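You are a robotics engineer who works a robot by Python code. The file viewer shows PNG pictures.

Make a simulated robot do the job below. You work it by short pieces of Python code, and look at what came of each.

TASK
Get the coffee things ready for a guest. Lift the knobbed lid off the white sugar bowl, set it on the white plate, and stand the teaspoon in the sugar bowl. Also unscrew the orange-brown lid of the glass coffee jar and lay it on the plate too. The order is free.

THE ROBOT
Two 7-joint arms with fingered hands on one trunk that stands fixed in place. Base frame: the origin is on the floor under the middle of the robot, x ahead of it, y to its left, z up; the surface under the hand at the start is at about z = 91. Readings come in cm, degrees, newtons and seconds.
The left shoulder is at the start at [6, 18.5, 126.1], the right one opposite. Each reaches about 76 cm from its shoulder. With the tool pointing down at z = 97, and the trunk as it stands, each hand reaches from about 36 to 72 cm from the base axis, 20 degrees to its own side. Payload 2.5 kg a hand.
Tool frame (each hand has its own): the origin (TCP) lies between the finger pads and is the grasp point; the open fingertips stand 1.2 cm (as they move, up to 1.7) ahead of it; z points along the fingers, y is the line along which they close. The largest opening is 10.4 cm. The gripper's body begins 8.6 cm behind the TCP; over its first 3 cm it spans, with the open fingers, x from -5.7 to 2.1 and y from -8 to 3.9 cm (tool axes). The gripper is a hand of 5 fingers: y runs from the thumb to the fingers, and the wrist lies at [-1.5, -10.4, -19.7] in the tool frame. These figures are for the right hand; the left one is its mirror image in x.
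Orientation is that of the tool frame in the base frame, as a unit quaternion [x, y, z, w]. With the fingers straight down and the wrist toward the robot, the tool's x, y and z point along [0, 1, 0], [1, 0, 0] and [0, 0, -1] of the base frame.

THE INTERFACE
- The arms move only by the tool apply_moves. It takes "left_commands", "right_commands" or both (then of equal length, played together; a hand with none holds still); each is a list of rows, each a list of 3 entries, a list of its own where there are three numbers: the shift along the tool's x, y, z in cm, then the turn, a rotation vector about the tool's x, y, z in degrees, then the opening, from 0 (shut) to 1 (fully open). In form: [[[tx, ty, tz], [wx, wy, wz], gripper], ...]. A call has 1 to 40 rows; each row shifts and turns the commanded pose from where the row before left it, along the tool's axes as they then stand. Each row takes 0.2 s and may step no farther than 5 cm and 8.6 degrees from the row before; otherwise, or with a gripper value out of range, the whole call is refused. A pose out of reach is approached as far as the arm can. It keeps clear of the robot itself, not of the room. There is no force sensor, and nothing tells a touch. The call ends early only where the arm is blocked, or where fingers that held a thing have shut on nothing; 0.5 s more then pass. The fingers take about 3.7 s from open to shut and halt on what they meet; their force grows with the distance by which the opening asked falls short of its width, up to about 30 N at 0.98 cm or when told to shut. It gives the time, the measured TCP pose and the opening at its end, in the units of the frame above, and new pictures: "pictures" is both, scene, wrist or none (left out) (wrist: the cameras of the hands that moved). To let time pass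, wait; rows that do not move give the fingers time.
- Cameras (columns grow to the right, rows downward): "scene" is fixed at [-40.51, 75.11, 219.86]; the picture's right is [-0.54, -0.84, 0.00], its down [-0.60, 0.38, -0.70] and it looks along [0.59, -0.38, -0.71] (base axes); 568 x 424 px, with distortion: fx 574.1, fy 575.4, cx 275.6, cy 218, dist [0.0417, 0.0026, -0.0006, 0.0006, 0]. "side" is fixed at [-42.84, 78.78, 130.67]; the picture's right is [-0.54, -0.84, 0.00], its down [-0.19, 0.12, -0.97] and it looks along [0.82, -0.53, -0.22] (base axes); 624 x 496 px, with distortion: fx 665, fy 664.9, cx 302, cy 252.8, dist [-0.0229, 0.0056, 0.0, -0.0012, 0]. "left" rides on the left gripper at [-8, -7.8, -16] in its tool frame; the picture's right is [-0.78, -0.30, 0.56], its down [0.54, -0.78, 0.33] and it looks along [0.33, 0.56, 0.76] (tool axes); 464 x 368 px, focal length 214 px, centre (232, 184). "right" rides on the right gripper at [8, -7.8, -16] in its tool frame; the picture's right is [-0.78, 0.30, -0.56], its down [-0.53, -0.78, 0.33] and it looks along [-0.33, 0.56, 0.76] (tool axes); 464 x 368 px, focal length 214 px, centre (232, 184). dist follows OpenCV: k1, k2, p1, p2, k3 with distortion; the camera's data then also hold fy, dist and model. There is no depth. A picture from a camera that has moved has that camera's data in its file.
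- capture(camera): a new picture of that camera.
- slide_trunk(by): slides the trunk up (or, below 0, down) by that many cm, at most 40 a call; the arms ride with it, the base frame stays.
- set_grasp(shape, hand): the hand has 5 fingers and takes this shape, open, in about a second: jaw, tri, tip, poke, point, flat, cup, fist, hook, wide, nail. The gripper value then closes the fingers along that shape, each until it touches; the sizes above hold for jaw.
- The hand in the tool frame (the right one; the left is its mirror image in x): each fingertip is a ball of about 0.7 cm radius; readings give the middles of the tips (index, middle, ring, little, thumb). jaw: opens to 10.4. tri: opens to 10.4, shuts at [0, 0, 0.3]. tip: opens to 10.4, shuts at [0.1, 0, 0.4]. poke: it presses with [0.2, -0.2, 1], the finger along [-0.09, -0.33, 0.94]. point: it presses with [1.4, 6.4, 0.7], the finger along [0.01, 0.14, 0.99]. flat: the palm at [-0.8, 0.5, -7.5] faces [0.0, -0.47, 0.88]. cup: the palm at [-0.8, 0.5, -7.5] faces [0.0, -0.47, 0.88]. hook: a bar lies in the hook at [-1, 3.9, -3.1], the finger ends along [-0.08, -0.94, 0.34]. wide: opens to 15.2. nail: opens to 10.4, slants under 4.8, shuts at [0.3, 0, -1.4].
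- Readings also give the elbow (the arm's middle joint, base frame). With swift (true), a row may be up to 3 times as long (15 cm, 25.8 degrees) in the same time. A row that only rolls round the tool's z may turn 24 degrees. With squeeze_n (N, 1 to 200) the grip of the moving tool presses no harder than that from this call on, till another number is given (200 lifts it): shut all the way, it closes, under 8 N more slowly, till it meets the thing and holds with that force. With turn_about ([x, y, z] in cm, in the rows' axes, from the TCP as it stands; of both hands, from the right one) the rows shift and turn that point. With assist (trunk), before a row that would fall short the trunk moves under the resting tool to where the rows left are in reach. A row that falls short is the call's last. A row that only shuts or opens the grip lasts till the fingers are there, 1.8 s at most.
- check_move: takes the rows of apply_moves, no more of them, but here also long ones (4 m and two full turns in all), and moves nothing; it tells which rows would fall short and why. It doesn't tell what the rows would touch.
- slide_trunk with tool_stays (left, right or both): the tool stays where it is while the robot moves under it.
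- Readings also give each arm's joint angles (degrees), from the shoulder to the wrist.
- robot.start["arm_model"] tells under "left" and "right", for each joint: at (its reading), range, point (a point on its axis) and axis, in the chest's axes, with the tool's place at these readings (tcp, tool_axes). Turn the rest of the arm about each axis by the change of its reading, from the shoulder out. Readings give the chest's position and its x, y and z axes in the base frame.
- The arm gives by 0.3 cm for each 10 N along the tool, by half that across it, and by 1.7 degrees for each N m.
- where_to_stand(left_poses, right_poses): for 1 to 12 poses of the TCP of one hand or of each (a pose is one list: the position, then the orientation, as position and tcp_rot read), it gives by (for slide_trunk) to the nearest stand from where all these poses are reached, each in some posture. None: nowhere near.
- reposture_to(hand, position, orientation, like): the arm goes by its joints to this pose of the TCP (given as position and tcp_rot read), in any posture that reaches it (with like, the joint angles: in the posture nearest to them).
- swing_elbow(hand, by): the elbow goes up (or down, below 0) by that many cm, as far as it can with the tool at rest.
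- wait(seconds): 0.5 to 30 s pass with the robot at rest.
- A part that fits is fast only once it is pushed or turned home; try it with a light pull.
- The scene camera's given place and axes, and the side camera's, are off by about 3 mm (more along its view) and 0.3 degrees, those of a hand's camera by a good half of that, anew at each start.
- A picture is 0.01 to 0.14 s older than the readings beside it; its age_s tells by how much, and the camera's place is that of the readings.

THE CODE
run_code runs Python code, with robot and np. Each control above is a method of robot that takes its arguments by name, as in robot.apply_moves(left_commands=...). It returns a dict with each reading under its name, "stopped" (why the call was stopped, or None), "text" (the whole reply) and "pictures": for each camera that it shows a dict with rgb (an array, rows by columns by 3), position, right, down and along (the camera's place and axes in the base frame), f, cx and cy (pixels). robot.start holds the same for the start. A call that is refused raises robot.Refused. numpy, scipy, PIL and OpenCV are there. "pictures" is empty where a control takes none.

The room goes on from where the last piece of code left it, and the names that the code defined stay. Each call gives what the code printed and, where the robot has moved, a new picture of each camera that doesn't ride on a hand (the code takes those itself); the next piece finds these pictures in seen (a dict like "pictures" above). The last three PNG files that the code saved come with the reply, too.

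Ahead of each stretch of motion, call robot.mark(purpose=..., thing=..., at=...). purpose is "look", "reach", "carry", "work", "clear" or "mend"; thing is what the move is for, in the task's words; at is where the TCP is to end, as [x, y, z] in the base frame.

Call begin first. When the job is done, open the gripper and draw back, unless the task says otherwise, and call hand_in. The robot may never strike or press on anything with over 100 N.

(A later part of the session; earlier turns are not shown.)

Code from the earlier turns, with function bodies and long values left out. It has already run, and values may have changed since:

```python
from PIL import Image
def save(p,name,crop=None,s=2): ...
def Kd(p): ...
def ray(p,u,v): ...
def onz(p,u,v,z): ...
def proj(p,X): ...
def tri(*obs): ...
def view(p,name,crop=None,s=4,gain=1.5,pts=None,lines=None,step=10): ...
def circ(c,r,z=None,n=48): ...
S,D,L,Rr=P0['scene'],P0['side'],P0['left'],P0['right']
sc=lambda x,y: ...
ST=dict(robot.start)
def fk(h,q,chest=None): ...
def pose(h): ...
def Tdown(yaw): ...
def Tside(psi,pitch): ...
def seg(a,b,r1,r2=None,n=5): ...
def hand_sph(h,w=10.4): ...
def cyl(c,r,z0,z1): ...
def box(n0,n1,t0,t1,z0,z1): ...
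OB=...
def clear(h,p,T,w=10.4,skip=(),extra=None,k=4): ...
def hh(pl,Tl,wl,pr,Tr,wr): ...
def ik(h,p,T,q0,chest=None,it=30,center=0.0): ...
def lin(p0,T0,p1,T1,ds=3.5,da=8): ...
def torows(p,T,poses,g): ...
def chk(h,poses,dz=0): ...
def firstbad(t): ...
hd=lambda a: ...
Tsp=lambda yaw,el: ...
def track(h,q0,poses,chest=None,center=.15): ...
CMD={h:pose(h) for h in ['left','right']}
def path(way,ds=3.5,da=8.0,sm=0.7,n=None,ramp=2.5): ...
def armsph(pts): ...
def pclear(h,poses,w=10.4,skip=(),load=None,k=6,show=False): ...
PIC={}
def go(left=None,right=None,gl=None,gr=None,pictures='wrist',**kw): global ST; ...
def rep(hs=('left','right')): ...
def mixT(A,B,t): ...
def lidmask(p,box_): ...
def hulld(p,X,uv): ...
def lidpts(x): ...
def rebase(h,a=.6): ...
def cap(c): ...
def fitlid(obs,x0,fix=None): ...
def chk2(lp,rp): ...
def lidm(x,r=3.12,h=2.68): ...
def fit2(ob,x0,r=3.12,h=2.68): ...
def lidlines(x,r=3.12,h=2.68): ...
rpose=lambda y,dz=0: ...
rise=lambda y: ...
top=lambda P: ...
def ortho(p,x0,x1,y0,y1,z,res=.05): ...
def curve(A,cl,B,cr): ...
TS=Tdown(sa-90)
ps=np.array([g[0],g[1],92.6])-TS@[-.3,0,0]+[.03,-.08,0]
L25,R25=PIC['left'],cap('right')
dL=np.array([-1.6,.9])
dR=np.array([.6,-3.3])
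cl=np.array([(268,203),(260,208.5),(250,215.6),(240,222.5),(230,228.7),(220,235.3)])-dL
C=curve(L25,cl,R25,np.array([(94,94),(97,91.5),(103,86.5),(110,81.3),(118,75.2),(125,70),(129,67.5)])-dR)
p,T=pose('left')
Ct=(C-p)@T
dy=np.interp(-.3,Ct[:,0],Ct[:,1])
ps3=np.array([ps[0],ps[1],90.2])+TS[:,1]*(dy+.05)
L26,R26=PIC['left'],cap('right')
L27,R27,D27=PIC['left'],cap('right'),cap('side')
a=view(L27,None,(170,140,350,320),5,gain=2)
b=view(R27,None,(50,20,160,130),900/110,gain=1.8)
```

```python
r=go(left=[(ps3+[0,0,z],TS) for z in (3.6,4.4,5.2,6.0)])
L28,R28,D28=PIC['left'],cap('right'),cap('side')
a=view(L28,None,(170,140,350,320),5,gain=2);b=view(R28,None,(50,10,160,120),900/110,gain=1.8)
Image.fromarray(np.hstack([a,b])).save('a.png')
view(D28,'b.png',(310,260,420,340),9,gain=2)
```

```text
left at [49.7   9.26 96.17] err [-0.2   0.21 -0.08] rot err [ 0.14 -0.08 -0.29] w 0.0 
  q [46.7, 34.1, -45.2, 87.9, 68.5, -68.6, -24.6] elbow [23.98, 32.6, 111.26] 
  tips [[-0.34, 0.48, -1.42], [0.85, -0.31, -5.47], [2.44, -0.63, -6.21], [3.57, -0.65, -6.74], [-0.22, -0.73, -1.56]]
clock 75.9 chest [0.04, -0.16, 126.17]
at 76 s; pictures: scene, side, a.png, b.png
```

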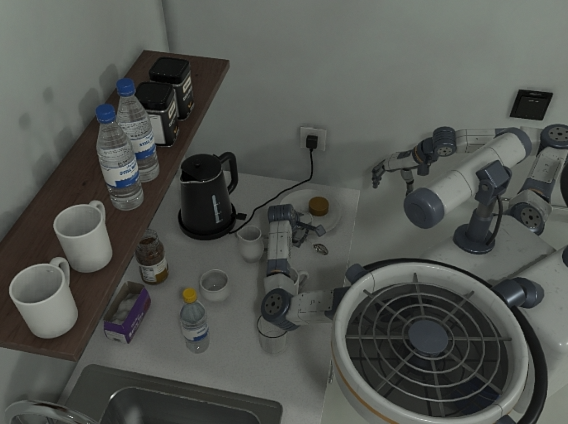

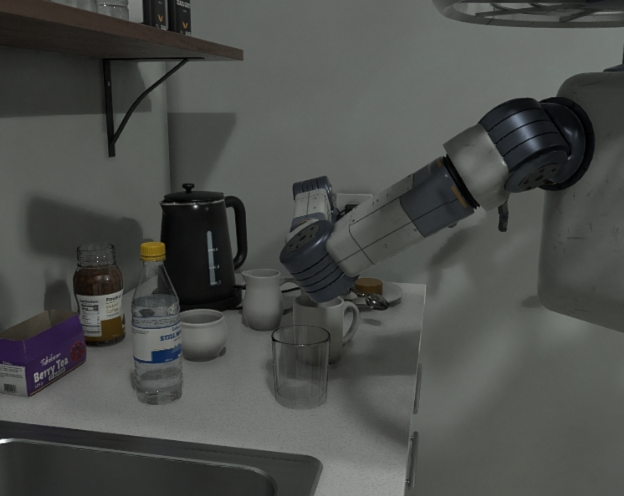

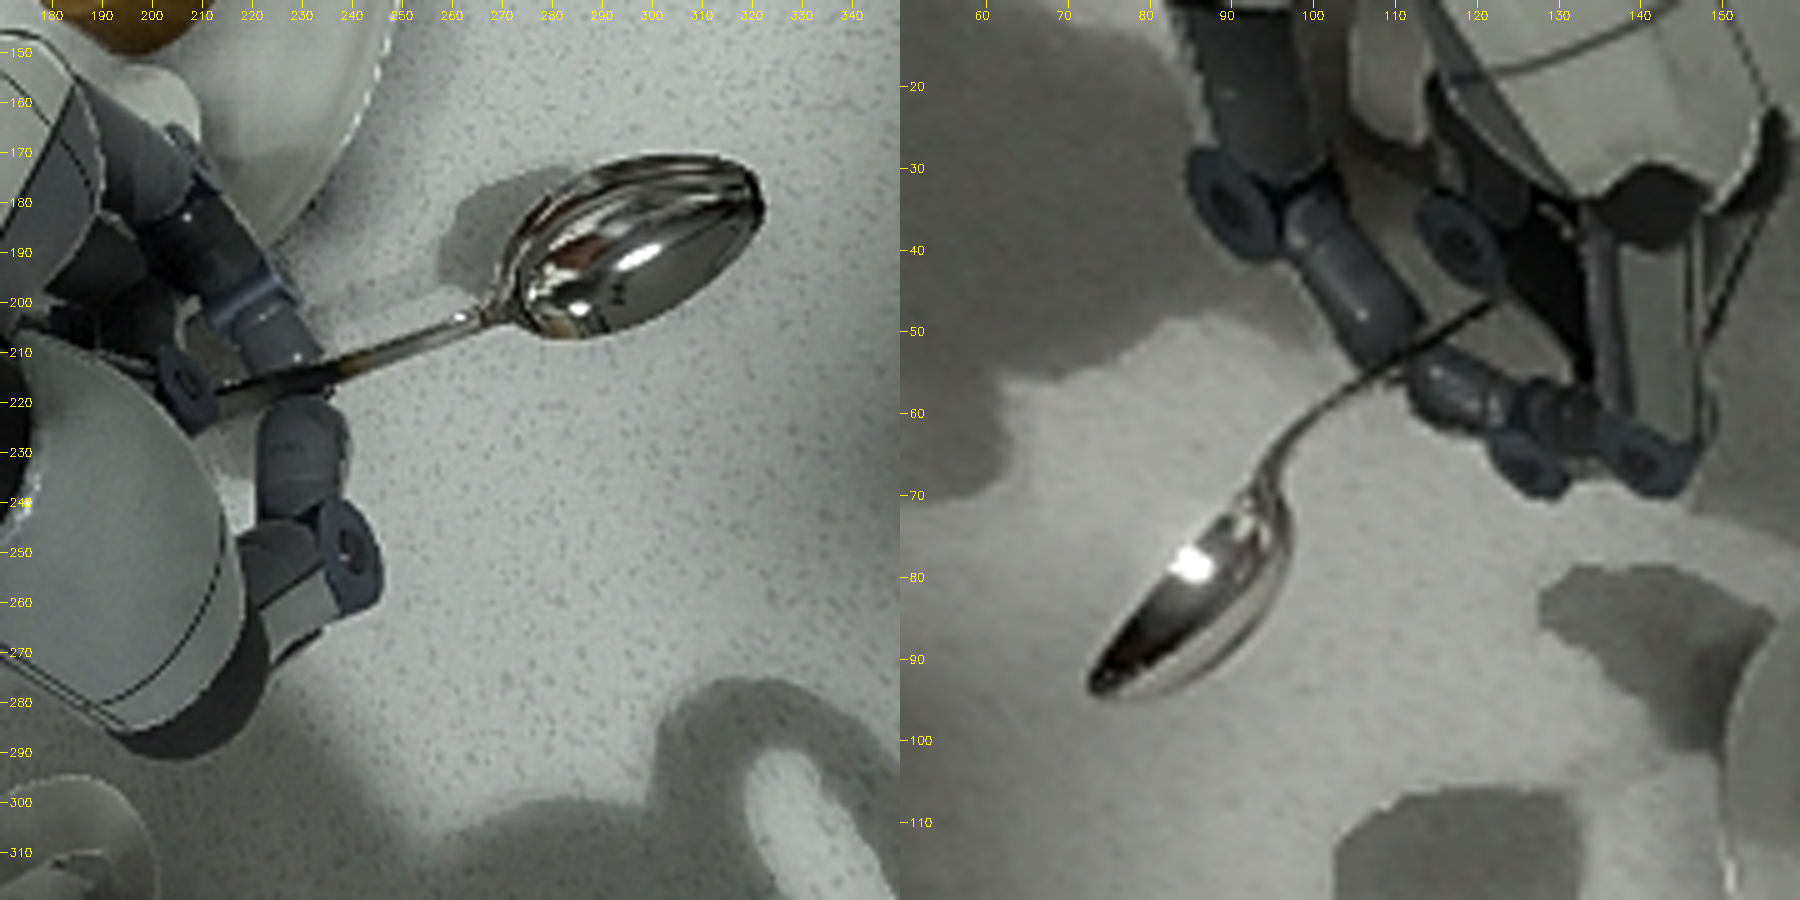

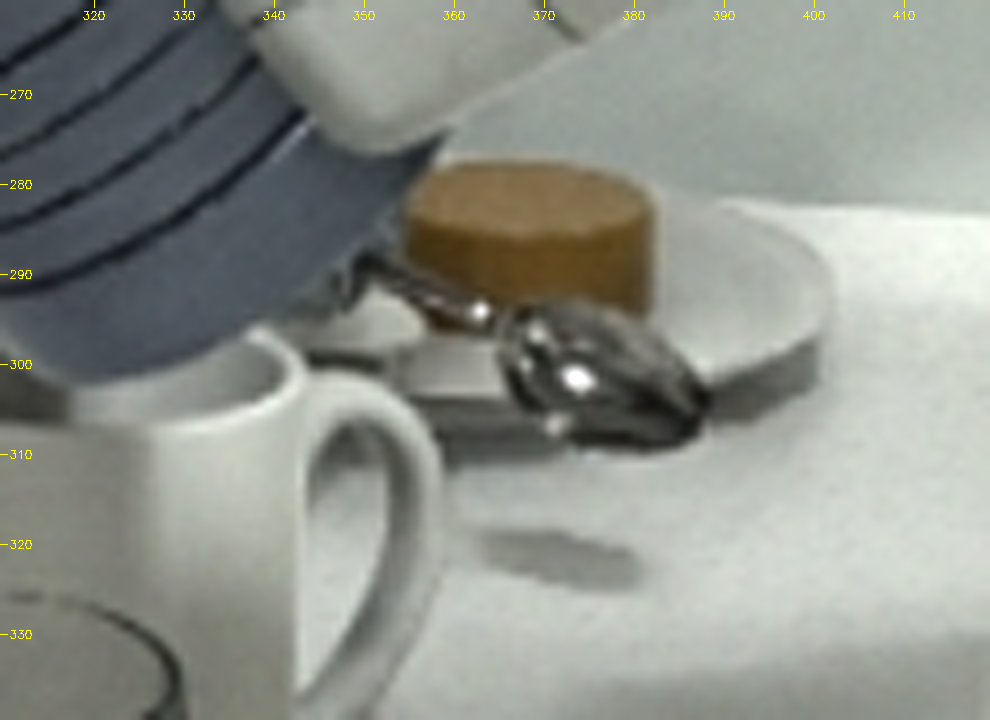

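```python
p,T=pose('left')
tips=np.array(ST['left_fingertips'])[[0,4]]@T.T+p
print(proj(L28,tips),proj(R28,tips),proj(D28,tips))
dR2=np.array([.3,-3.0])
def tool(a,b): 
    X,e=tri((L28,*(np.array(a)-dL)),(R28,*(np.array(b)-dR2)));print((X-p)@T,e,proj(D28,X));return (X-p)@T
sT=tool((322.7,180),(72.7,94.3));sN=tool((268,202.5),(94.5,68));sP=tool((229,215.5),(111,52.6));sH=tool((213,218),(119,47.5))
```

```text
[[228.25 213.96]
 [230.39 226.95]] [[116.02  60.08]
 [108.33  52.76]] [[348.84 288.7 ]
 [345.69 289.52]]
[-8.26 -0.3   0.69] [0.01, 0.01] [[388.82 306.89]]
[-3.96 -0.33 -0.98] [0.0, 0.0] [[365.97 294.7 ]]
[-0.87 -0.05 -2.05] [0.01, 0.01] [[350.55 286.4 ]]
[ 0.36  0.28 -2.54] [0.01, 0.01] [[344.93 282.53]]
at 76 s; pictures: none, as the robot has not moved
```

```python
_hs=hand_sph
def hand_sph(h,w=10.4):
    s,nm=_hs(h,w)
    if h=='left' and ST['left_shape']=='nail':
        k=[i for i,n in enumerate(nm) if n not in('finger','thumb')];t=w/2+.65
        f=seg([-.3,t,-1.45],[-.5,t+2.1,-2],.7,.85,3)+seg([-.5,t+2.1,-2],[-.9,t*.6+3.8,-4],.85,.95,3)+seg([-.9,t*.6+3.8,-4],[-1.2,2,-7.9],.95,1.1,3)
        for x in (1,2.7,4.4): f+=seg([x,2,-8],[x,2.8,-3.8],1,.95,3)+seg([x,2.8,-3.8],[x,-.3,-3.8],.95,.85,3)
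        th=seg([-.3,-t,-1.55],[-.3,-t-2.3,-3.7],.7,1,3)+seg([-.3,-t-2.3,-3.7],[-.5,-4.3,-7],1,1.3,3)+seg([-.5,-4.3,-7],[-.6,-3.6,-11.2],1.4,1.7,3)
        return np.vstack([s[k],f,th]),[nm[i] for i in k]+['finger']*len(f)+['thumb']*len(th)
    return s,nm
ax=(np.array([-.3,0,-2.1])-sT);ax/=np.linalg.norm(ax)
spl=[list(sT+ax*s)+[r] for s,r in [(.6,.6),(1.5,1.2),(2.6,1.5),(4.5,.4),(6,.35),(7,.35),(8,.4)]]+[[4.7,1.1,-4.2,.5]]
HD=55;SB=np.array([50.15,37.7])
def sp(r,z,el,hdg=HD,lat=0):
    T=Tsp(hdg-90,el-19.5);tip=np.r_[SB,z]+hd(hdg)*r+hd(hdg-90)*lat;return tip-T@sT,T
p,T=CMD['left']
A_=sp(-1.2,101.5,25);B_=sp(-1.2,98.6,44)
OB.pop('spoon',None)
lp=path([(p,T),(p+[0,.5,6],T),((50.5,17,105),Tdown(-52)),((52.5,33,105),Tdown(-39)),A_,B_],ds=2.4,da=5.5,sm=1,ramp=3.5)
pclear('left',lp,w=0,load=spl,k=10)
rest=[sp(-1,95,56),sp(-.7,91.8,58)]
pclear('left',lp+rest,w=0,k=6);pclear('left',rest[1:],w=3.5,k=6)
t=robot.check_move(left_commands=torows(*CMD['left'],lp+rest,0))['text'].split('\n')[0];print(t,rest[-1][0])
```

```text
22 rows; end q [ 45.  67. -38.  79.  74. -53. -40.] max err 0.0 [(1.2, 'bowl', 'arm/load', 21), (3.6, 'jugh', 'finger', 0), (4.3, 'mug', 'arm/load', 9), (4.4, 'jarlid', 'finger', 17), (4.5, 'counter', 'arm/load', 0), (4.9, 'bottletop', 'cuff', 21), (5.0, 'jug', 'finger', 9), (5.1, 'jar', 'finger', 17), (5.6, 'glass', 'arm/load', 0), (6.8, 'mugh', 'arm/load', 6)]
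24 rows; end q [ 32.  69. -41.  90.  47. -36. -21.] max err 0.0 [(0.5, 'bowl', 'finger', 23), (3.6, 'jugh', 'finger', 0), (3.9, 'bottletop', 'wrist', 23), (4.4, 'jarlid', 'finger', 17), (4.7, 'bottle', 'cuff', 23), (4.9, 'glass', 'cam', 23)]
1 rows; end q [ 28.  67. -35.  90.  47. -37. -23.] max err 0.0 [(0.6, 'bowl', 'thumb', 0), (3.9, 'bottletop', 'wrist', 0), (4.7, 'bottle', 'cuff', 0), (4.9, 'glass', 'cam', 0), (6.0, 'mug', 'cam', 0), (6.7, 'counter', 'finger', 0)]
every row is in reach [53.46 41.89 97.48]
at 76 s; pictures: scene, side
```

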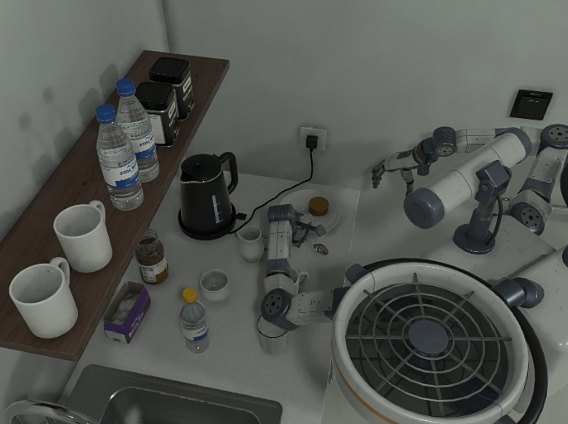

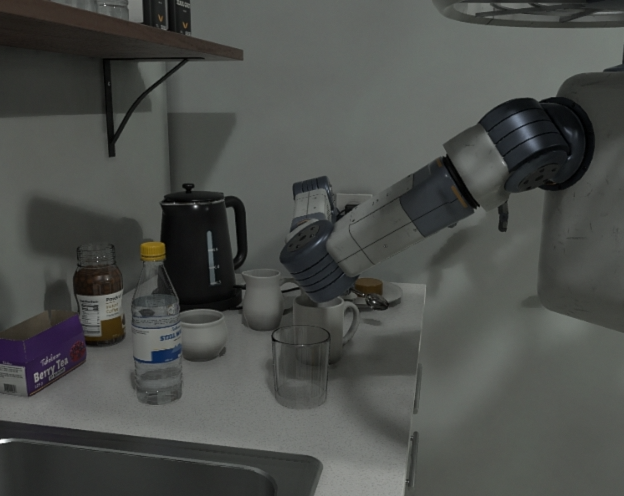

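```python
robot.mark(purpose='carry',thing='teaspoon',at=[float(v) for v in rest[-1][0]])
r=go(left=lp)
L29,D29,S29=PIC['left'],cap('side'),cap('scene')
p,T=pose('left');pts=np.array([sT,sN,sP])@T.T+p
ln=[circ(SB,3.8,97.1),circ(SB,3.35,97.1)]
a=view(L29,None,(180,90,400,290),4.5,gain=2,pts=pts,lines=ln,step=20);b=view(D29,None,(130,220,280,370),6,gain=2,pts=pts)
Image.fromarray(np.hstack([a,b])).save('a.png')
```

```text
left at [ 53.83  42.47 102.62] err [-0.03  0.01 -0.03] rot err [ 0.01 -0.12  0.21] w 0.0 
  q [41.1, 64.9, -31.1, 79.8, 71.5, -55.2, -40.5] elbow [15.41, 42.49, 118.4] 
  tips [[-0.34, 0.48, -1.42], [0.85, -0.31, -5.47], [2.45, -0.61, -6.08], [3.57, -0.65, -6.74], [-0.33, -0.78, -1.5]]
clock 80.7 chest [0.04, -0.16, 126.17]
at 81 s; pictures: scene, side, a.png
```

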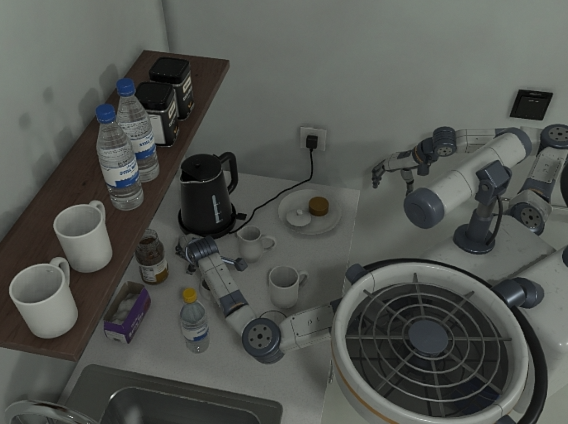

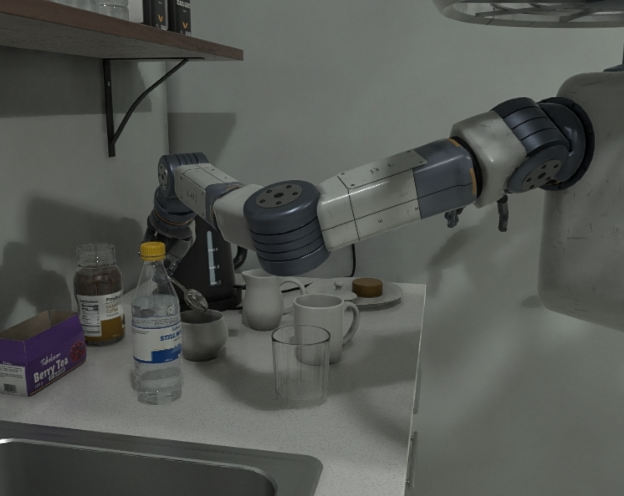

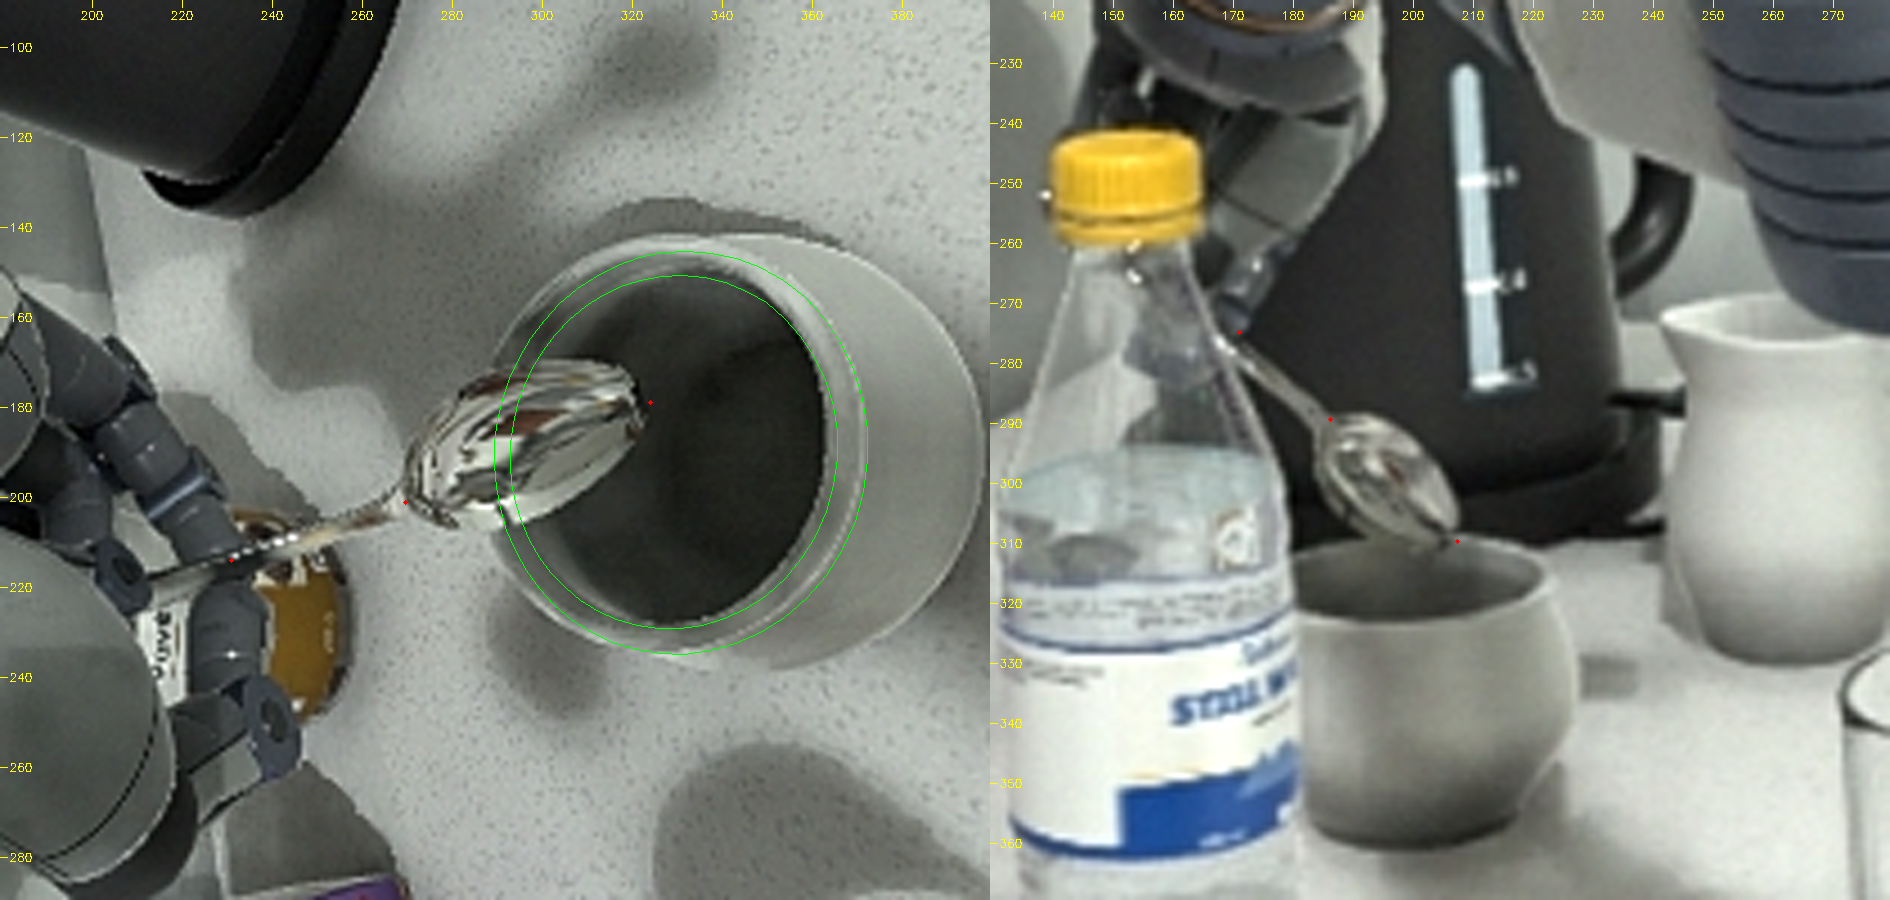

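```python
SB2=np.array([50.25,37.68])
ln=[circ(SB2,3.35,97.1),circ(SB2,2.6,91.5),circ(SB2,3.7,93)]
a=view(L29,None,(280,135,385,245),8,gain=5,lines=ln);b=view(L29,None,(280,135,385,245),8,gain=5)
Image.fromarray(np.hstack([a,b])).save('a.png')
```

```text
at 81 s; pictures: a.png
```

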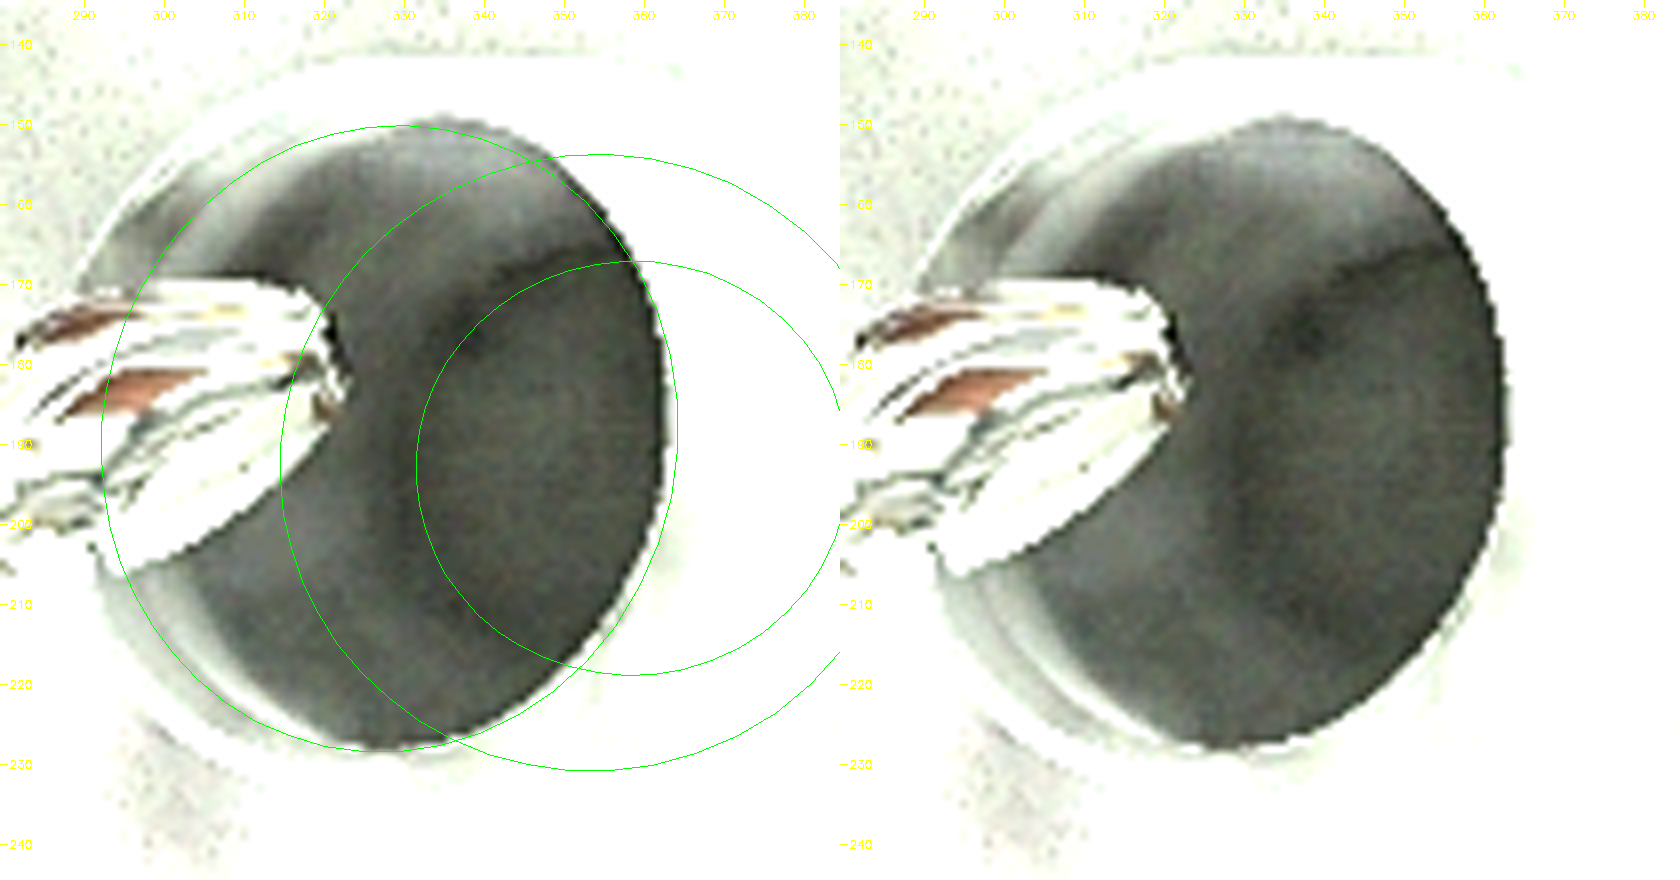

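```python
SB=np.array([50.2,37.68])
lp=path([CMD['left'],sp(-1.1,95.2,56),sp(-.75,91.75,58)],ds=1.2,da=3.5,sm=.7,ramp=3)
pclear('left',lp,w=0,k=4)
r=go(left=lp)
L30,D30,S30=PIC['left'],cap('side'),cap('scene')
p,T=pose('left');pts=np.array([sT,sN,sP])@T.T+p;print(pts)
ln=[circ(SB,3.8,97.1),circ(SB,3.35,97.1)]
a=view(L30,None,(180,90,400,290),4.5,gain=2.3,pts=pts,lines=ln,step=20);b=view(D30,None,(130,220,280,370),6,gain=2,pts=pts)
Image.fromarray(np.hstack([a,b])).save('a.png')
```

```text
8 rows; end q [ 27.  67. -34.  90.  47. -38. -24.] max err 0.0 [(0.5, 'bowl', 'finger', 7), (3.9, 'bottletop', 'wrist', 7), (4.8, 'bottle', 'cuff', 7), (4.8, 'glass', 'cam', 7)]
left at [53.45 41.91 97.37] err [-0.03  0.08 -0.06] rot err [-0.19  0.22  0.11] w 0.0 
  q [27.0, 66.2, -33.2, 90.0, 47.1, -38.5, -24.3] elbow [12.84, 42.97, 116.29] 
  tips [[-0.35, 0.34, -1.39], [0.85, -0.31, -5.47], [2.53, -0.59, -6.18], [3.74, -0.74, -6.66], [-0.33, -0.78, -1.5]]
clock 82.5 chest [0.05, -0.16, 126.17]
[[49.73 37.12 91.72]
 [51.05 39.05 95.69]
 [52.29 40.34 98.44]]
at 83 s; pictures: scene, side, a.png
```

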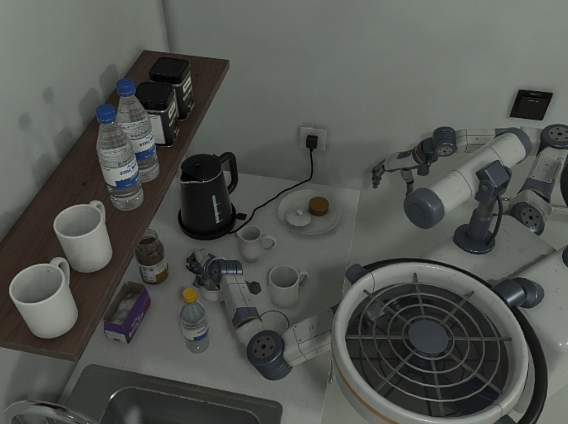

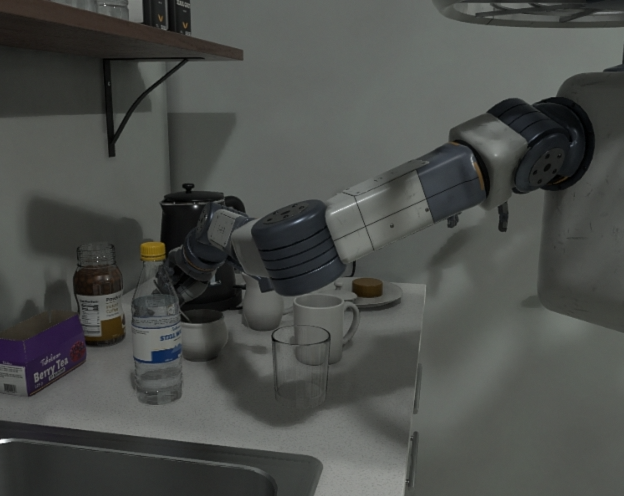

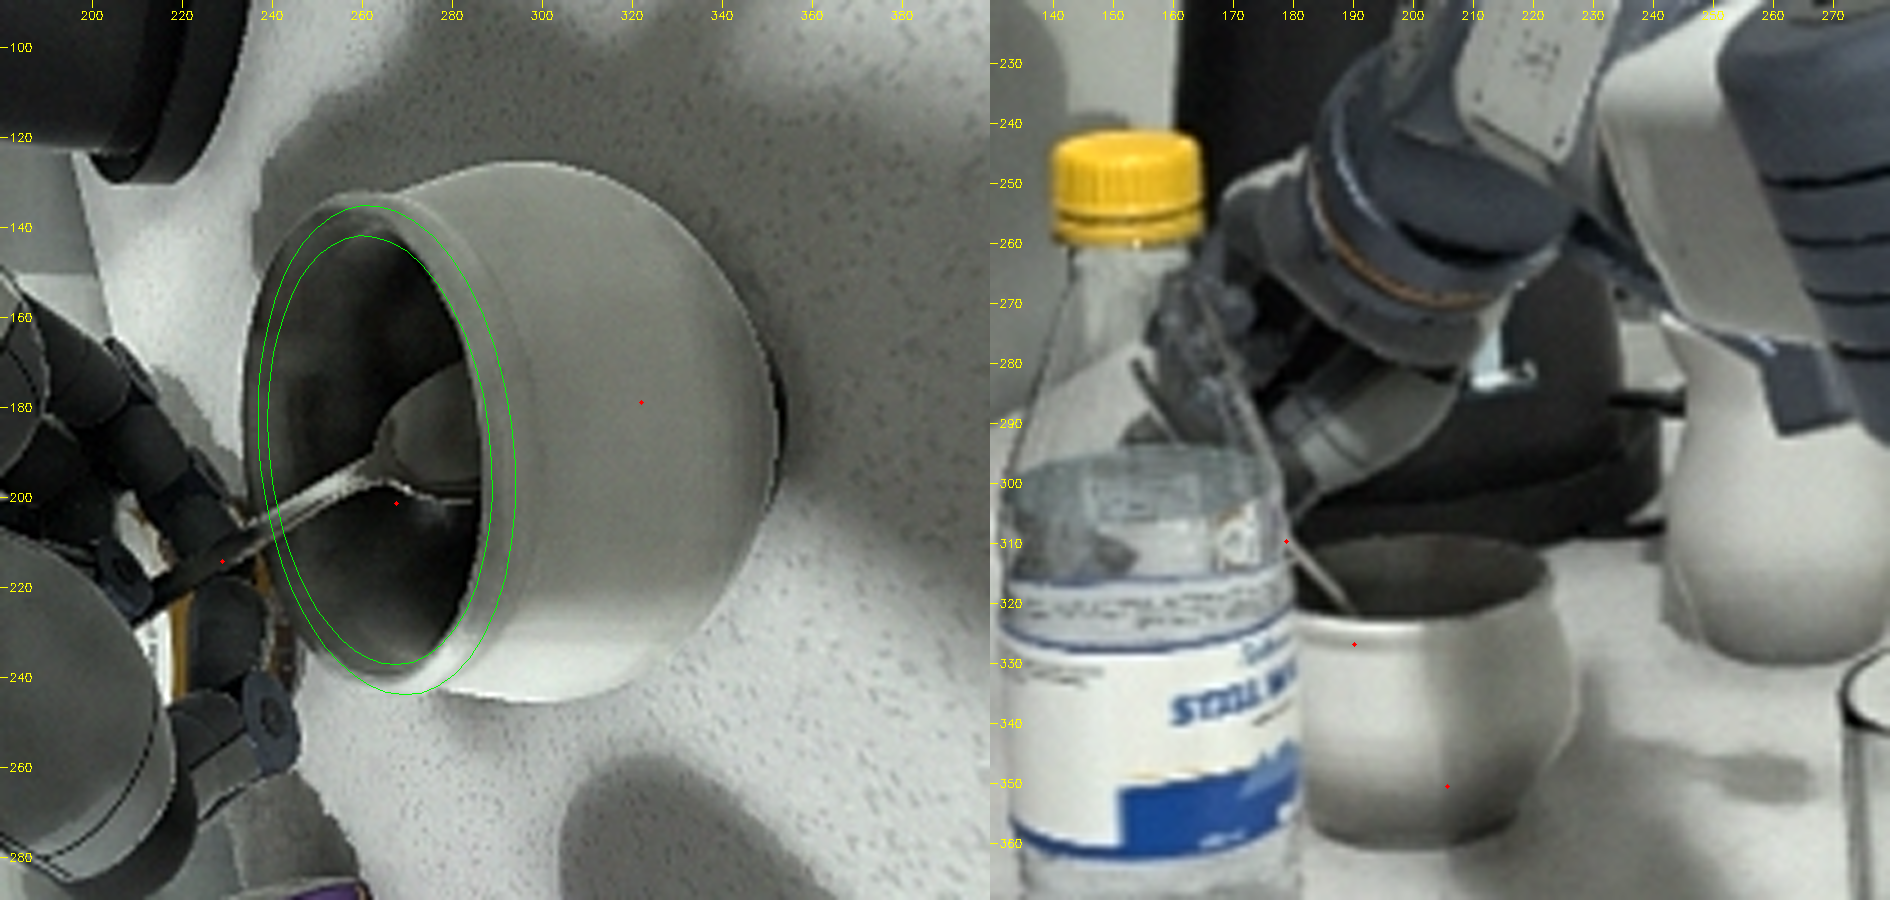

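```python
p,T=CMD['left']
END=(np.array([43.,30,115]),Tsp(-25,12))
robot.mark(purpose='clear',thing='teaspoon',at=[float(v) for v in END[0]])
r=go(left=[(p,T)],gl=.32)
L31,D31=PIC['left'],cap('side')
a=view(L31,None,(180,90,400,290),4.5,gain=2.6,lines=ln,step=20);b=view(D31,None,(130,220,280,370),6,gain=2)
Image.fromarray(np.hstack([a,b])).save('a.png')
lp=path([(p,T),(p-T[:,2]*3+[0,0,2],T),END],ds=3,sm=.8)
pclear('left',lp,w=3.3,k=6)
print(robot.check_move(left_commands=torows(*CMD['left'],lp,.3))['text'].split('\n')[0])
```

```text
left at [53.45 41.9  97.37] err [-0.03  0.07 -0.06] rot err [ 0.14 -0.01 -0.05] w 3.29 
  q [26.7, 66.1, -33.1, 90.3, 46.1, -38.3, -23.8] elbow [13.1, 42.93, 116.2] 
  tips [[-0.19, 2.45, -1.37], [0.86, -0.41, -4.74], [2.57, -0.74, -5.56], [3.62, -0.74, -6.13], [-0.21, -2.44, -1.48]]
clock 83.6 chest [0.04, -0.16, 126.17]
10 rows; end q [ 49.  76. -24. 118.  77. -82.   5.] max err 0.0 [(1.5, 'bowl', 'finger', 0), (4.5, 'bottletop', 'wrist', 0), (5.5, 'glass', 'cam', 0), (5.6, 'bottle', 'cuff', 0), (6.4, 'mug', 'cam', 0), (7.6, 'jar', 'finger', 0)]
every row is in reach
at 84 s; pictures: scene, side, a.png
```

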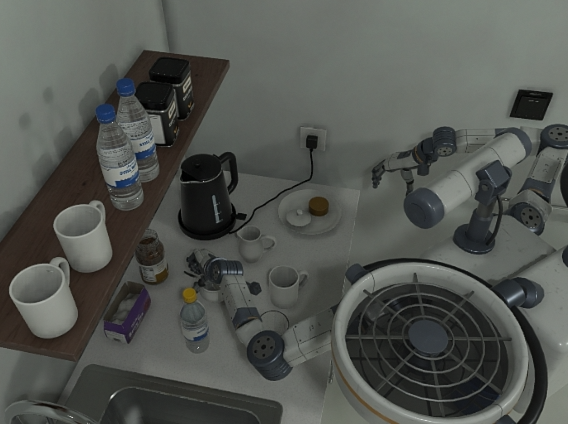

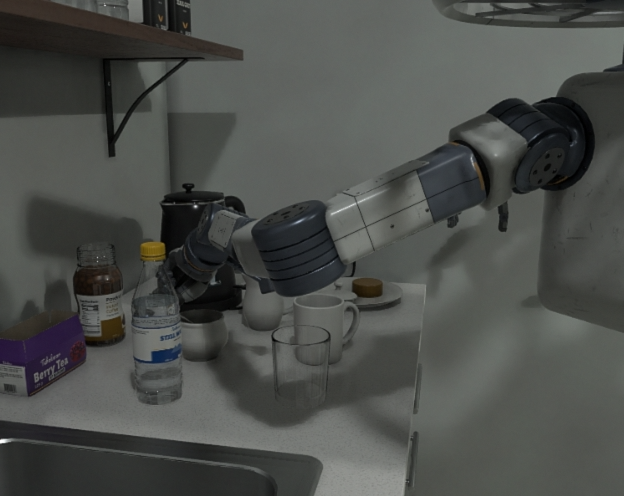

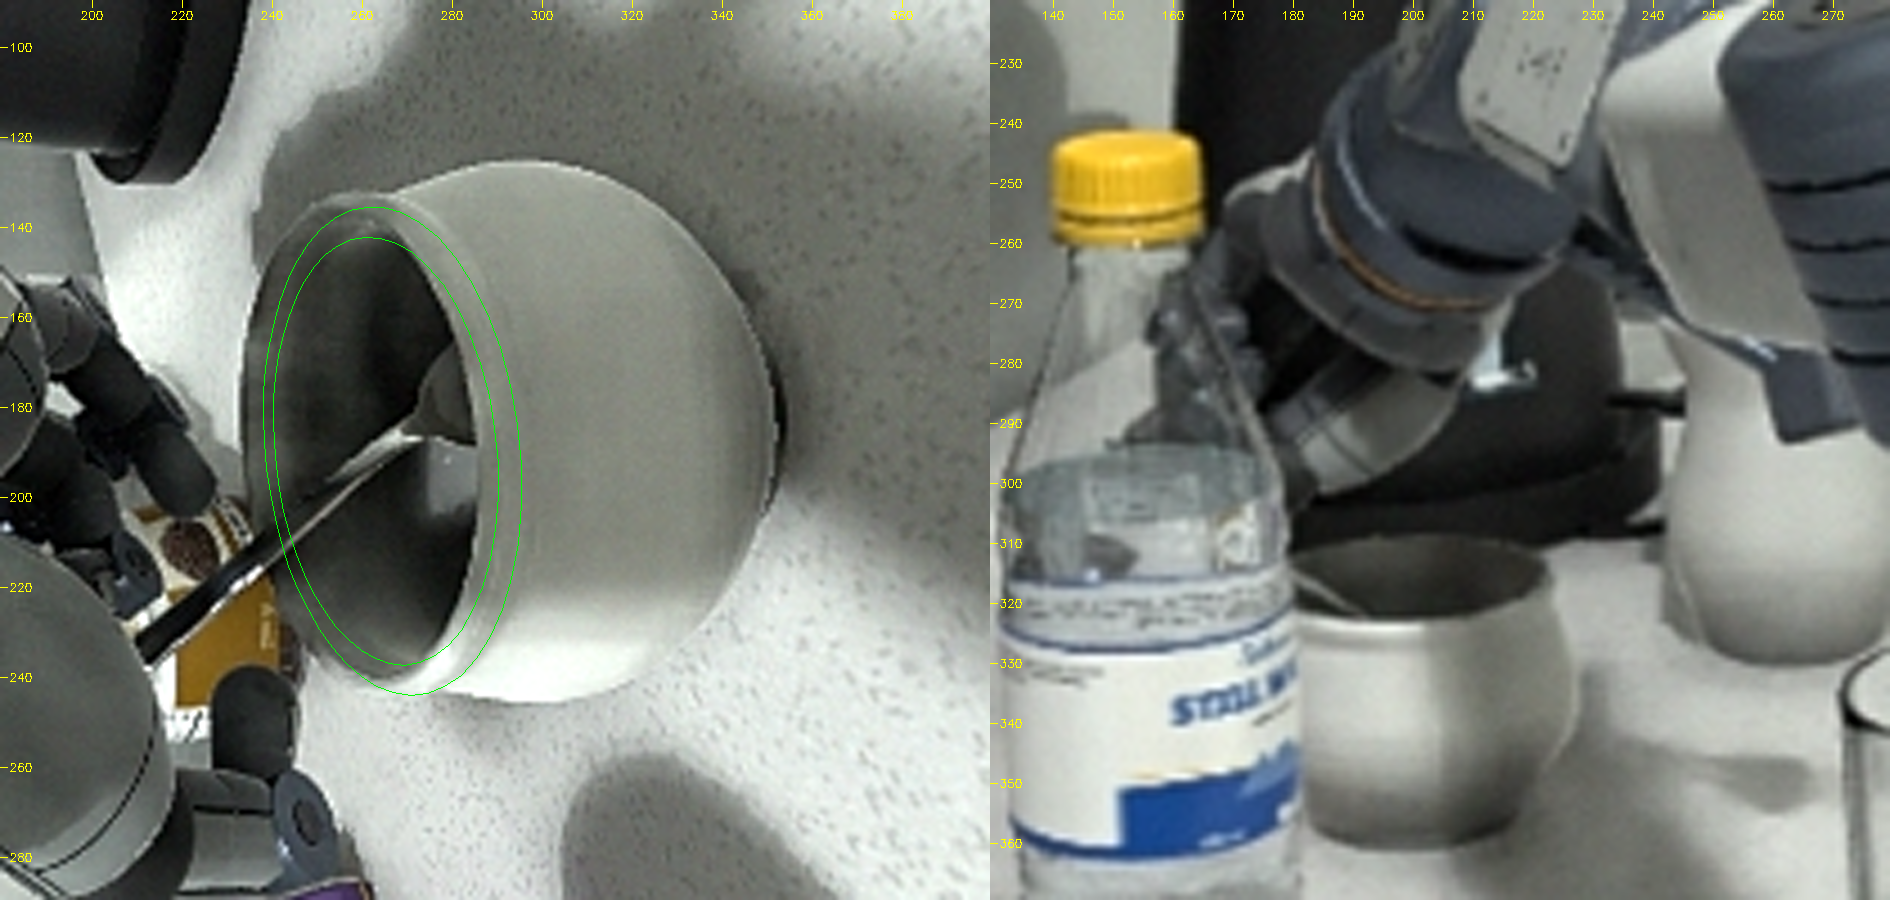

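```python
r=go(left=lp,gl=[.32,.32,.4,.6,.8,1.0])
L32,D32,S32,R32=PIC['left'],cap('side'),cap('scene'),cap('right')
view(L32,'a.png',None,2.5,gain=2,step=20)
a=view(S32,None,(170,245,250,315),11,gain=2.2);b=view(D32,None,(130,260,250,370),7,gain=2)
Image.fromarray(np.hstack([a,b])).save('b.png')
a=view(S,None,(90,140,370,380),3.3,gain=1.8,step=20);b=view(S32,None,(90,140,370,380),3.3,gain=1.8,step=20)
Image.fromarray(np.hstack([a,b])).save('c.png')
```

```text
left at [ 42.99  30.01 115.02] err [-0.01  0.01  0.02] rot err [ 0.17  0.13 -0.03] w 9.78 
  q [46.9, 73.7, -20.6, 117.4, 75.5, -84.6, 4.6] elbow [13.43, 44.2, 121.58] 
  tips [[0.05, 5.88, 0.15], [0.86, -0.41, -4.74], [2.57, -0.74, -5.56], [3.62, -0.74, -6.13], [0.07, -6.02, 0.11]]
clock 86.1 chest [0.04, -0.16, 126.17]
at 86 s; pictures: scene, side, a.png, b.png, c.png
```

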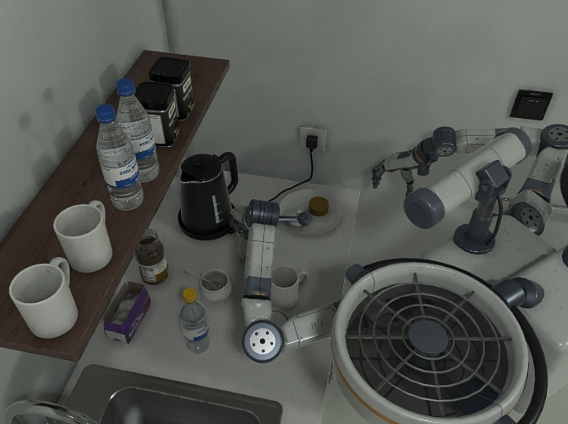

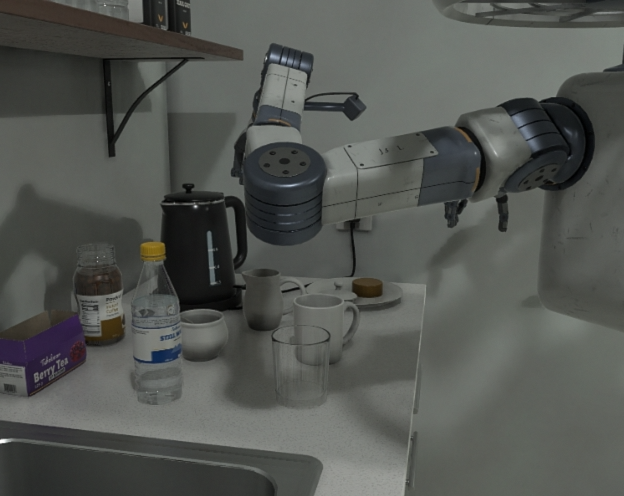

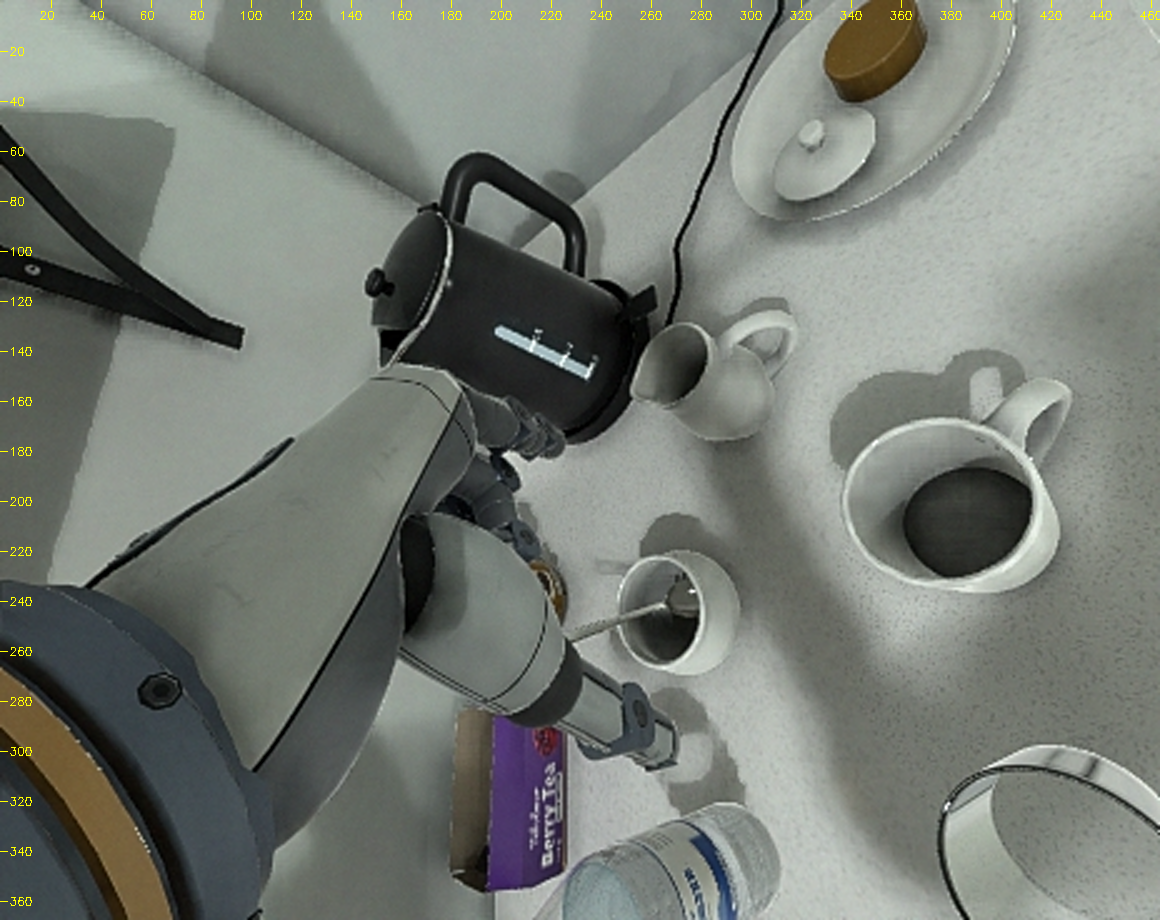

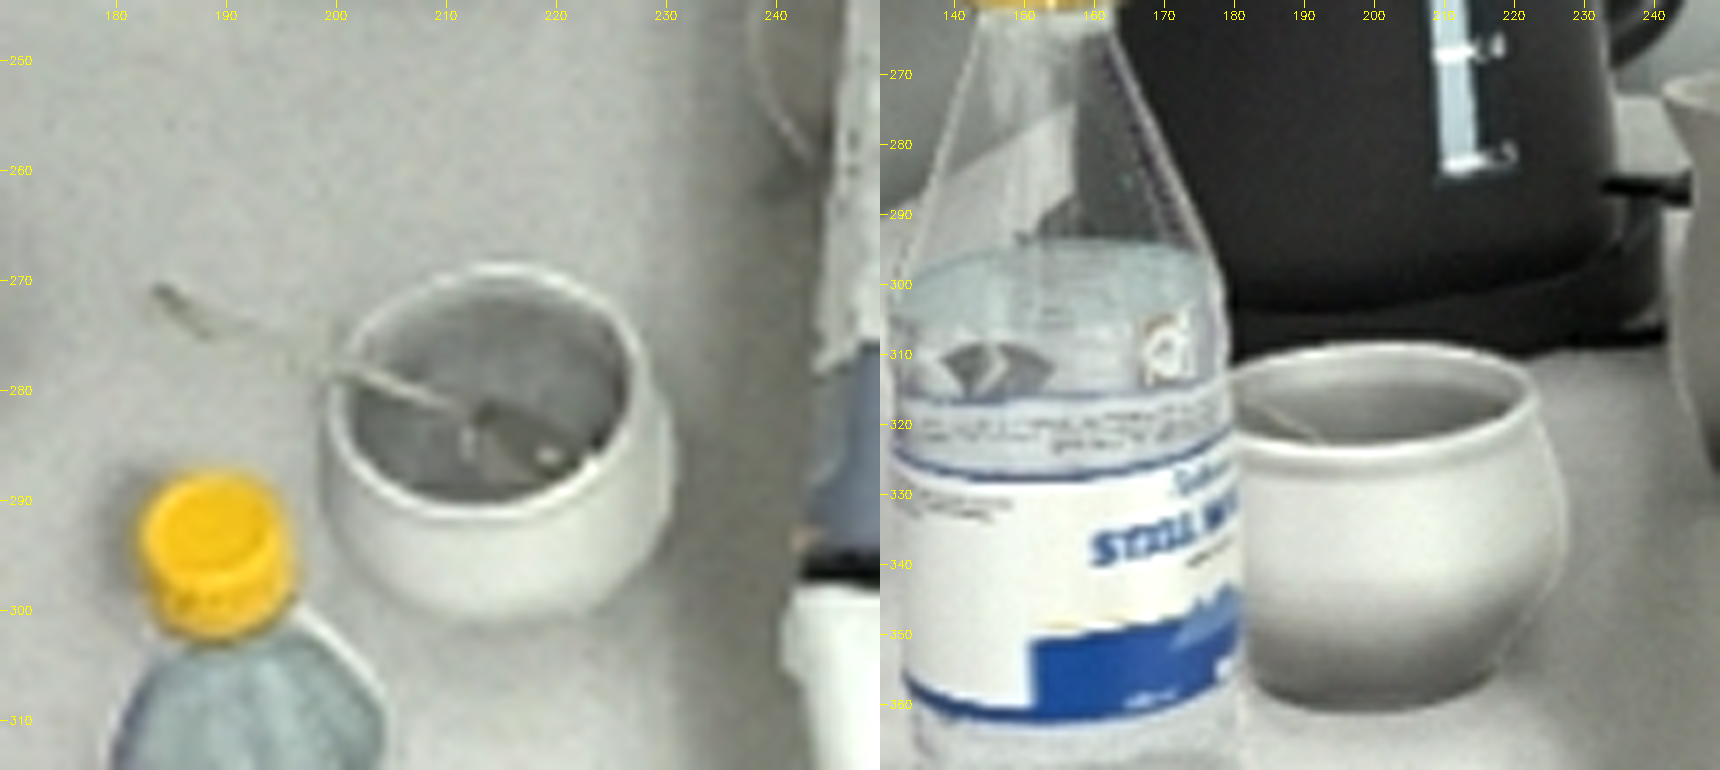

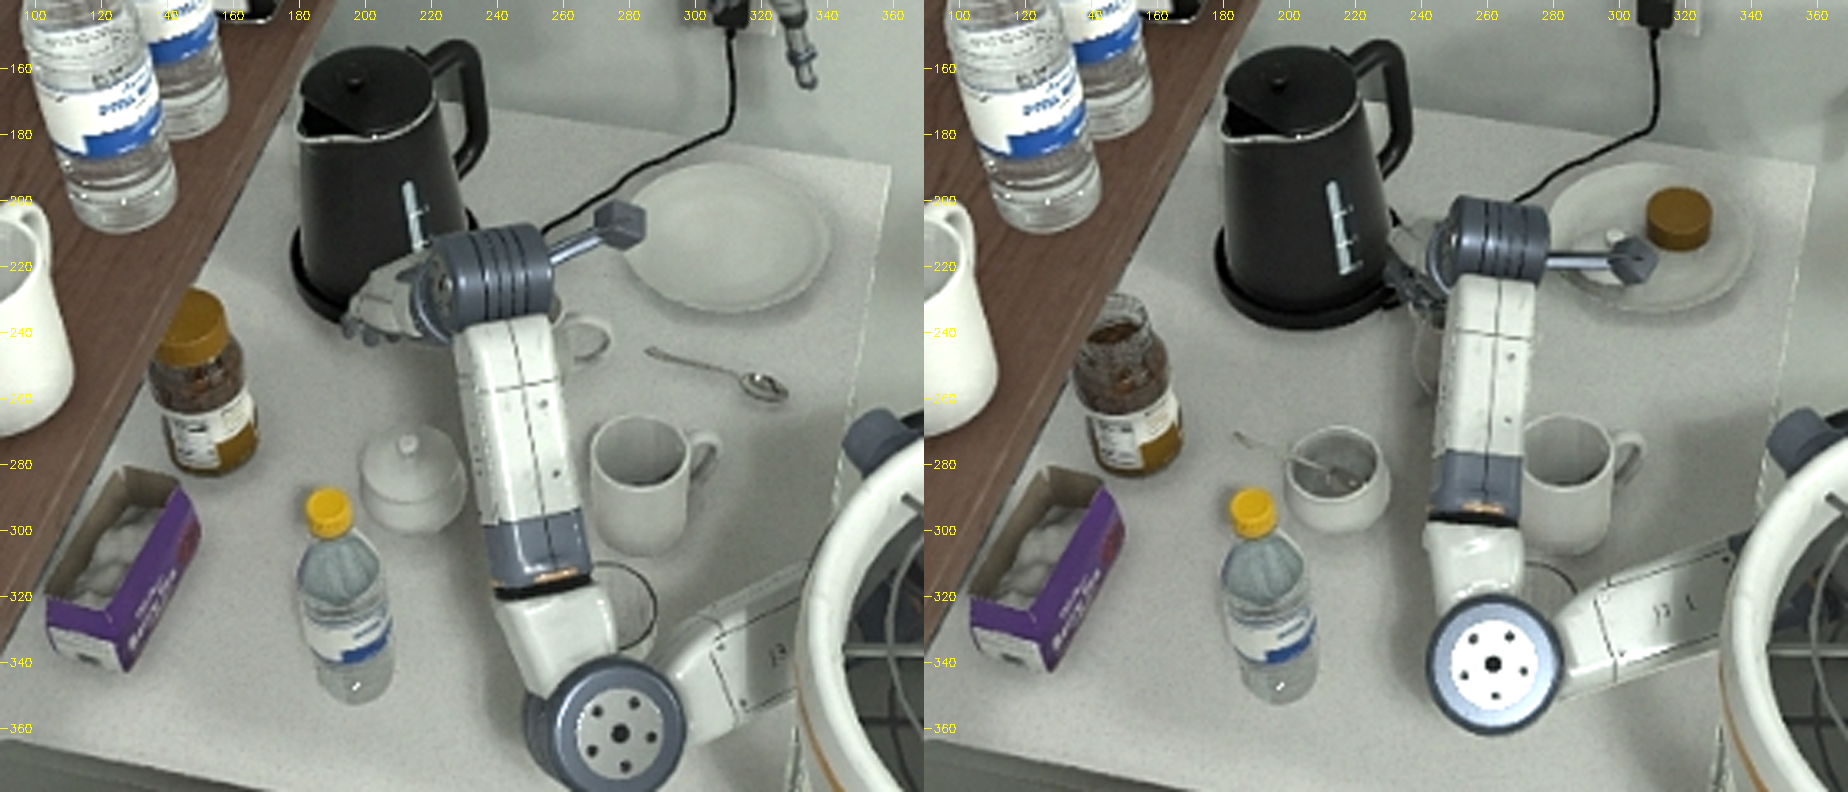

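```python
e=tri((S32,183.5,270.5),(D32,149,292.5));n=tri((S32,212.5,282.5),(L32,266,241),(L31,272,183.5));print(e,n)
d=e[0]-n[0];print(np.linalg.norm(d),np.degrees(np.arcsin(d[2]/np.linalg.norm(d))),(n[0][:2]-SB))
a=view(L32,None,(215,205,305,285),10,gain=2.6,lines=[circ(SB,3.35,97.1),circ(SB,2.7,91.5)]);b=view(L31,None,(200,150,300,250),8,gain=3.5)
Image.fromarray(np.hstack([a,b])).save('a.png')
view(R32,'b.png',(130,50,270,185),7,gain=1.8)
```

```text
(array([ 54.54,  44.01, 101.3 ]), [0.25, 0.25]) (array([50.81, 37.5 , 95.74]), [0.05, 0.03, 0.02])
9.338447408429303 36.54030030594432 [ 0.61 -0.18]
at 86 s; pictures: a.png, b.png
```

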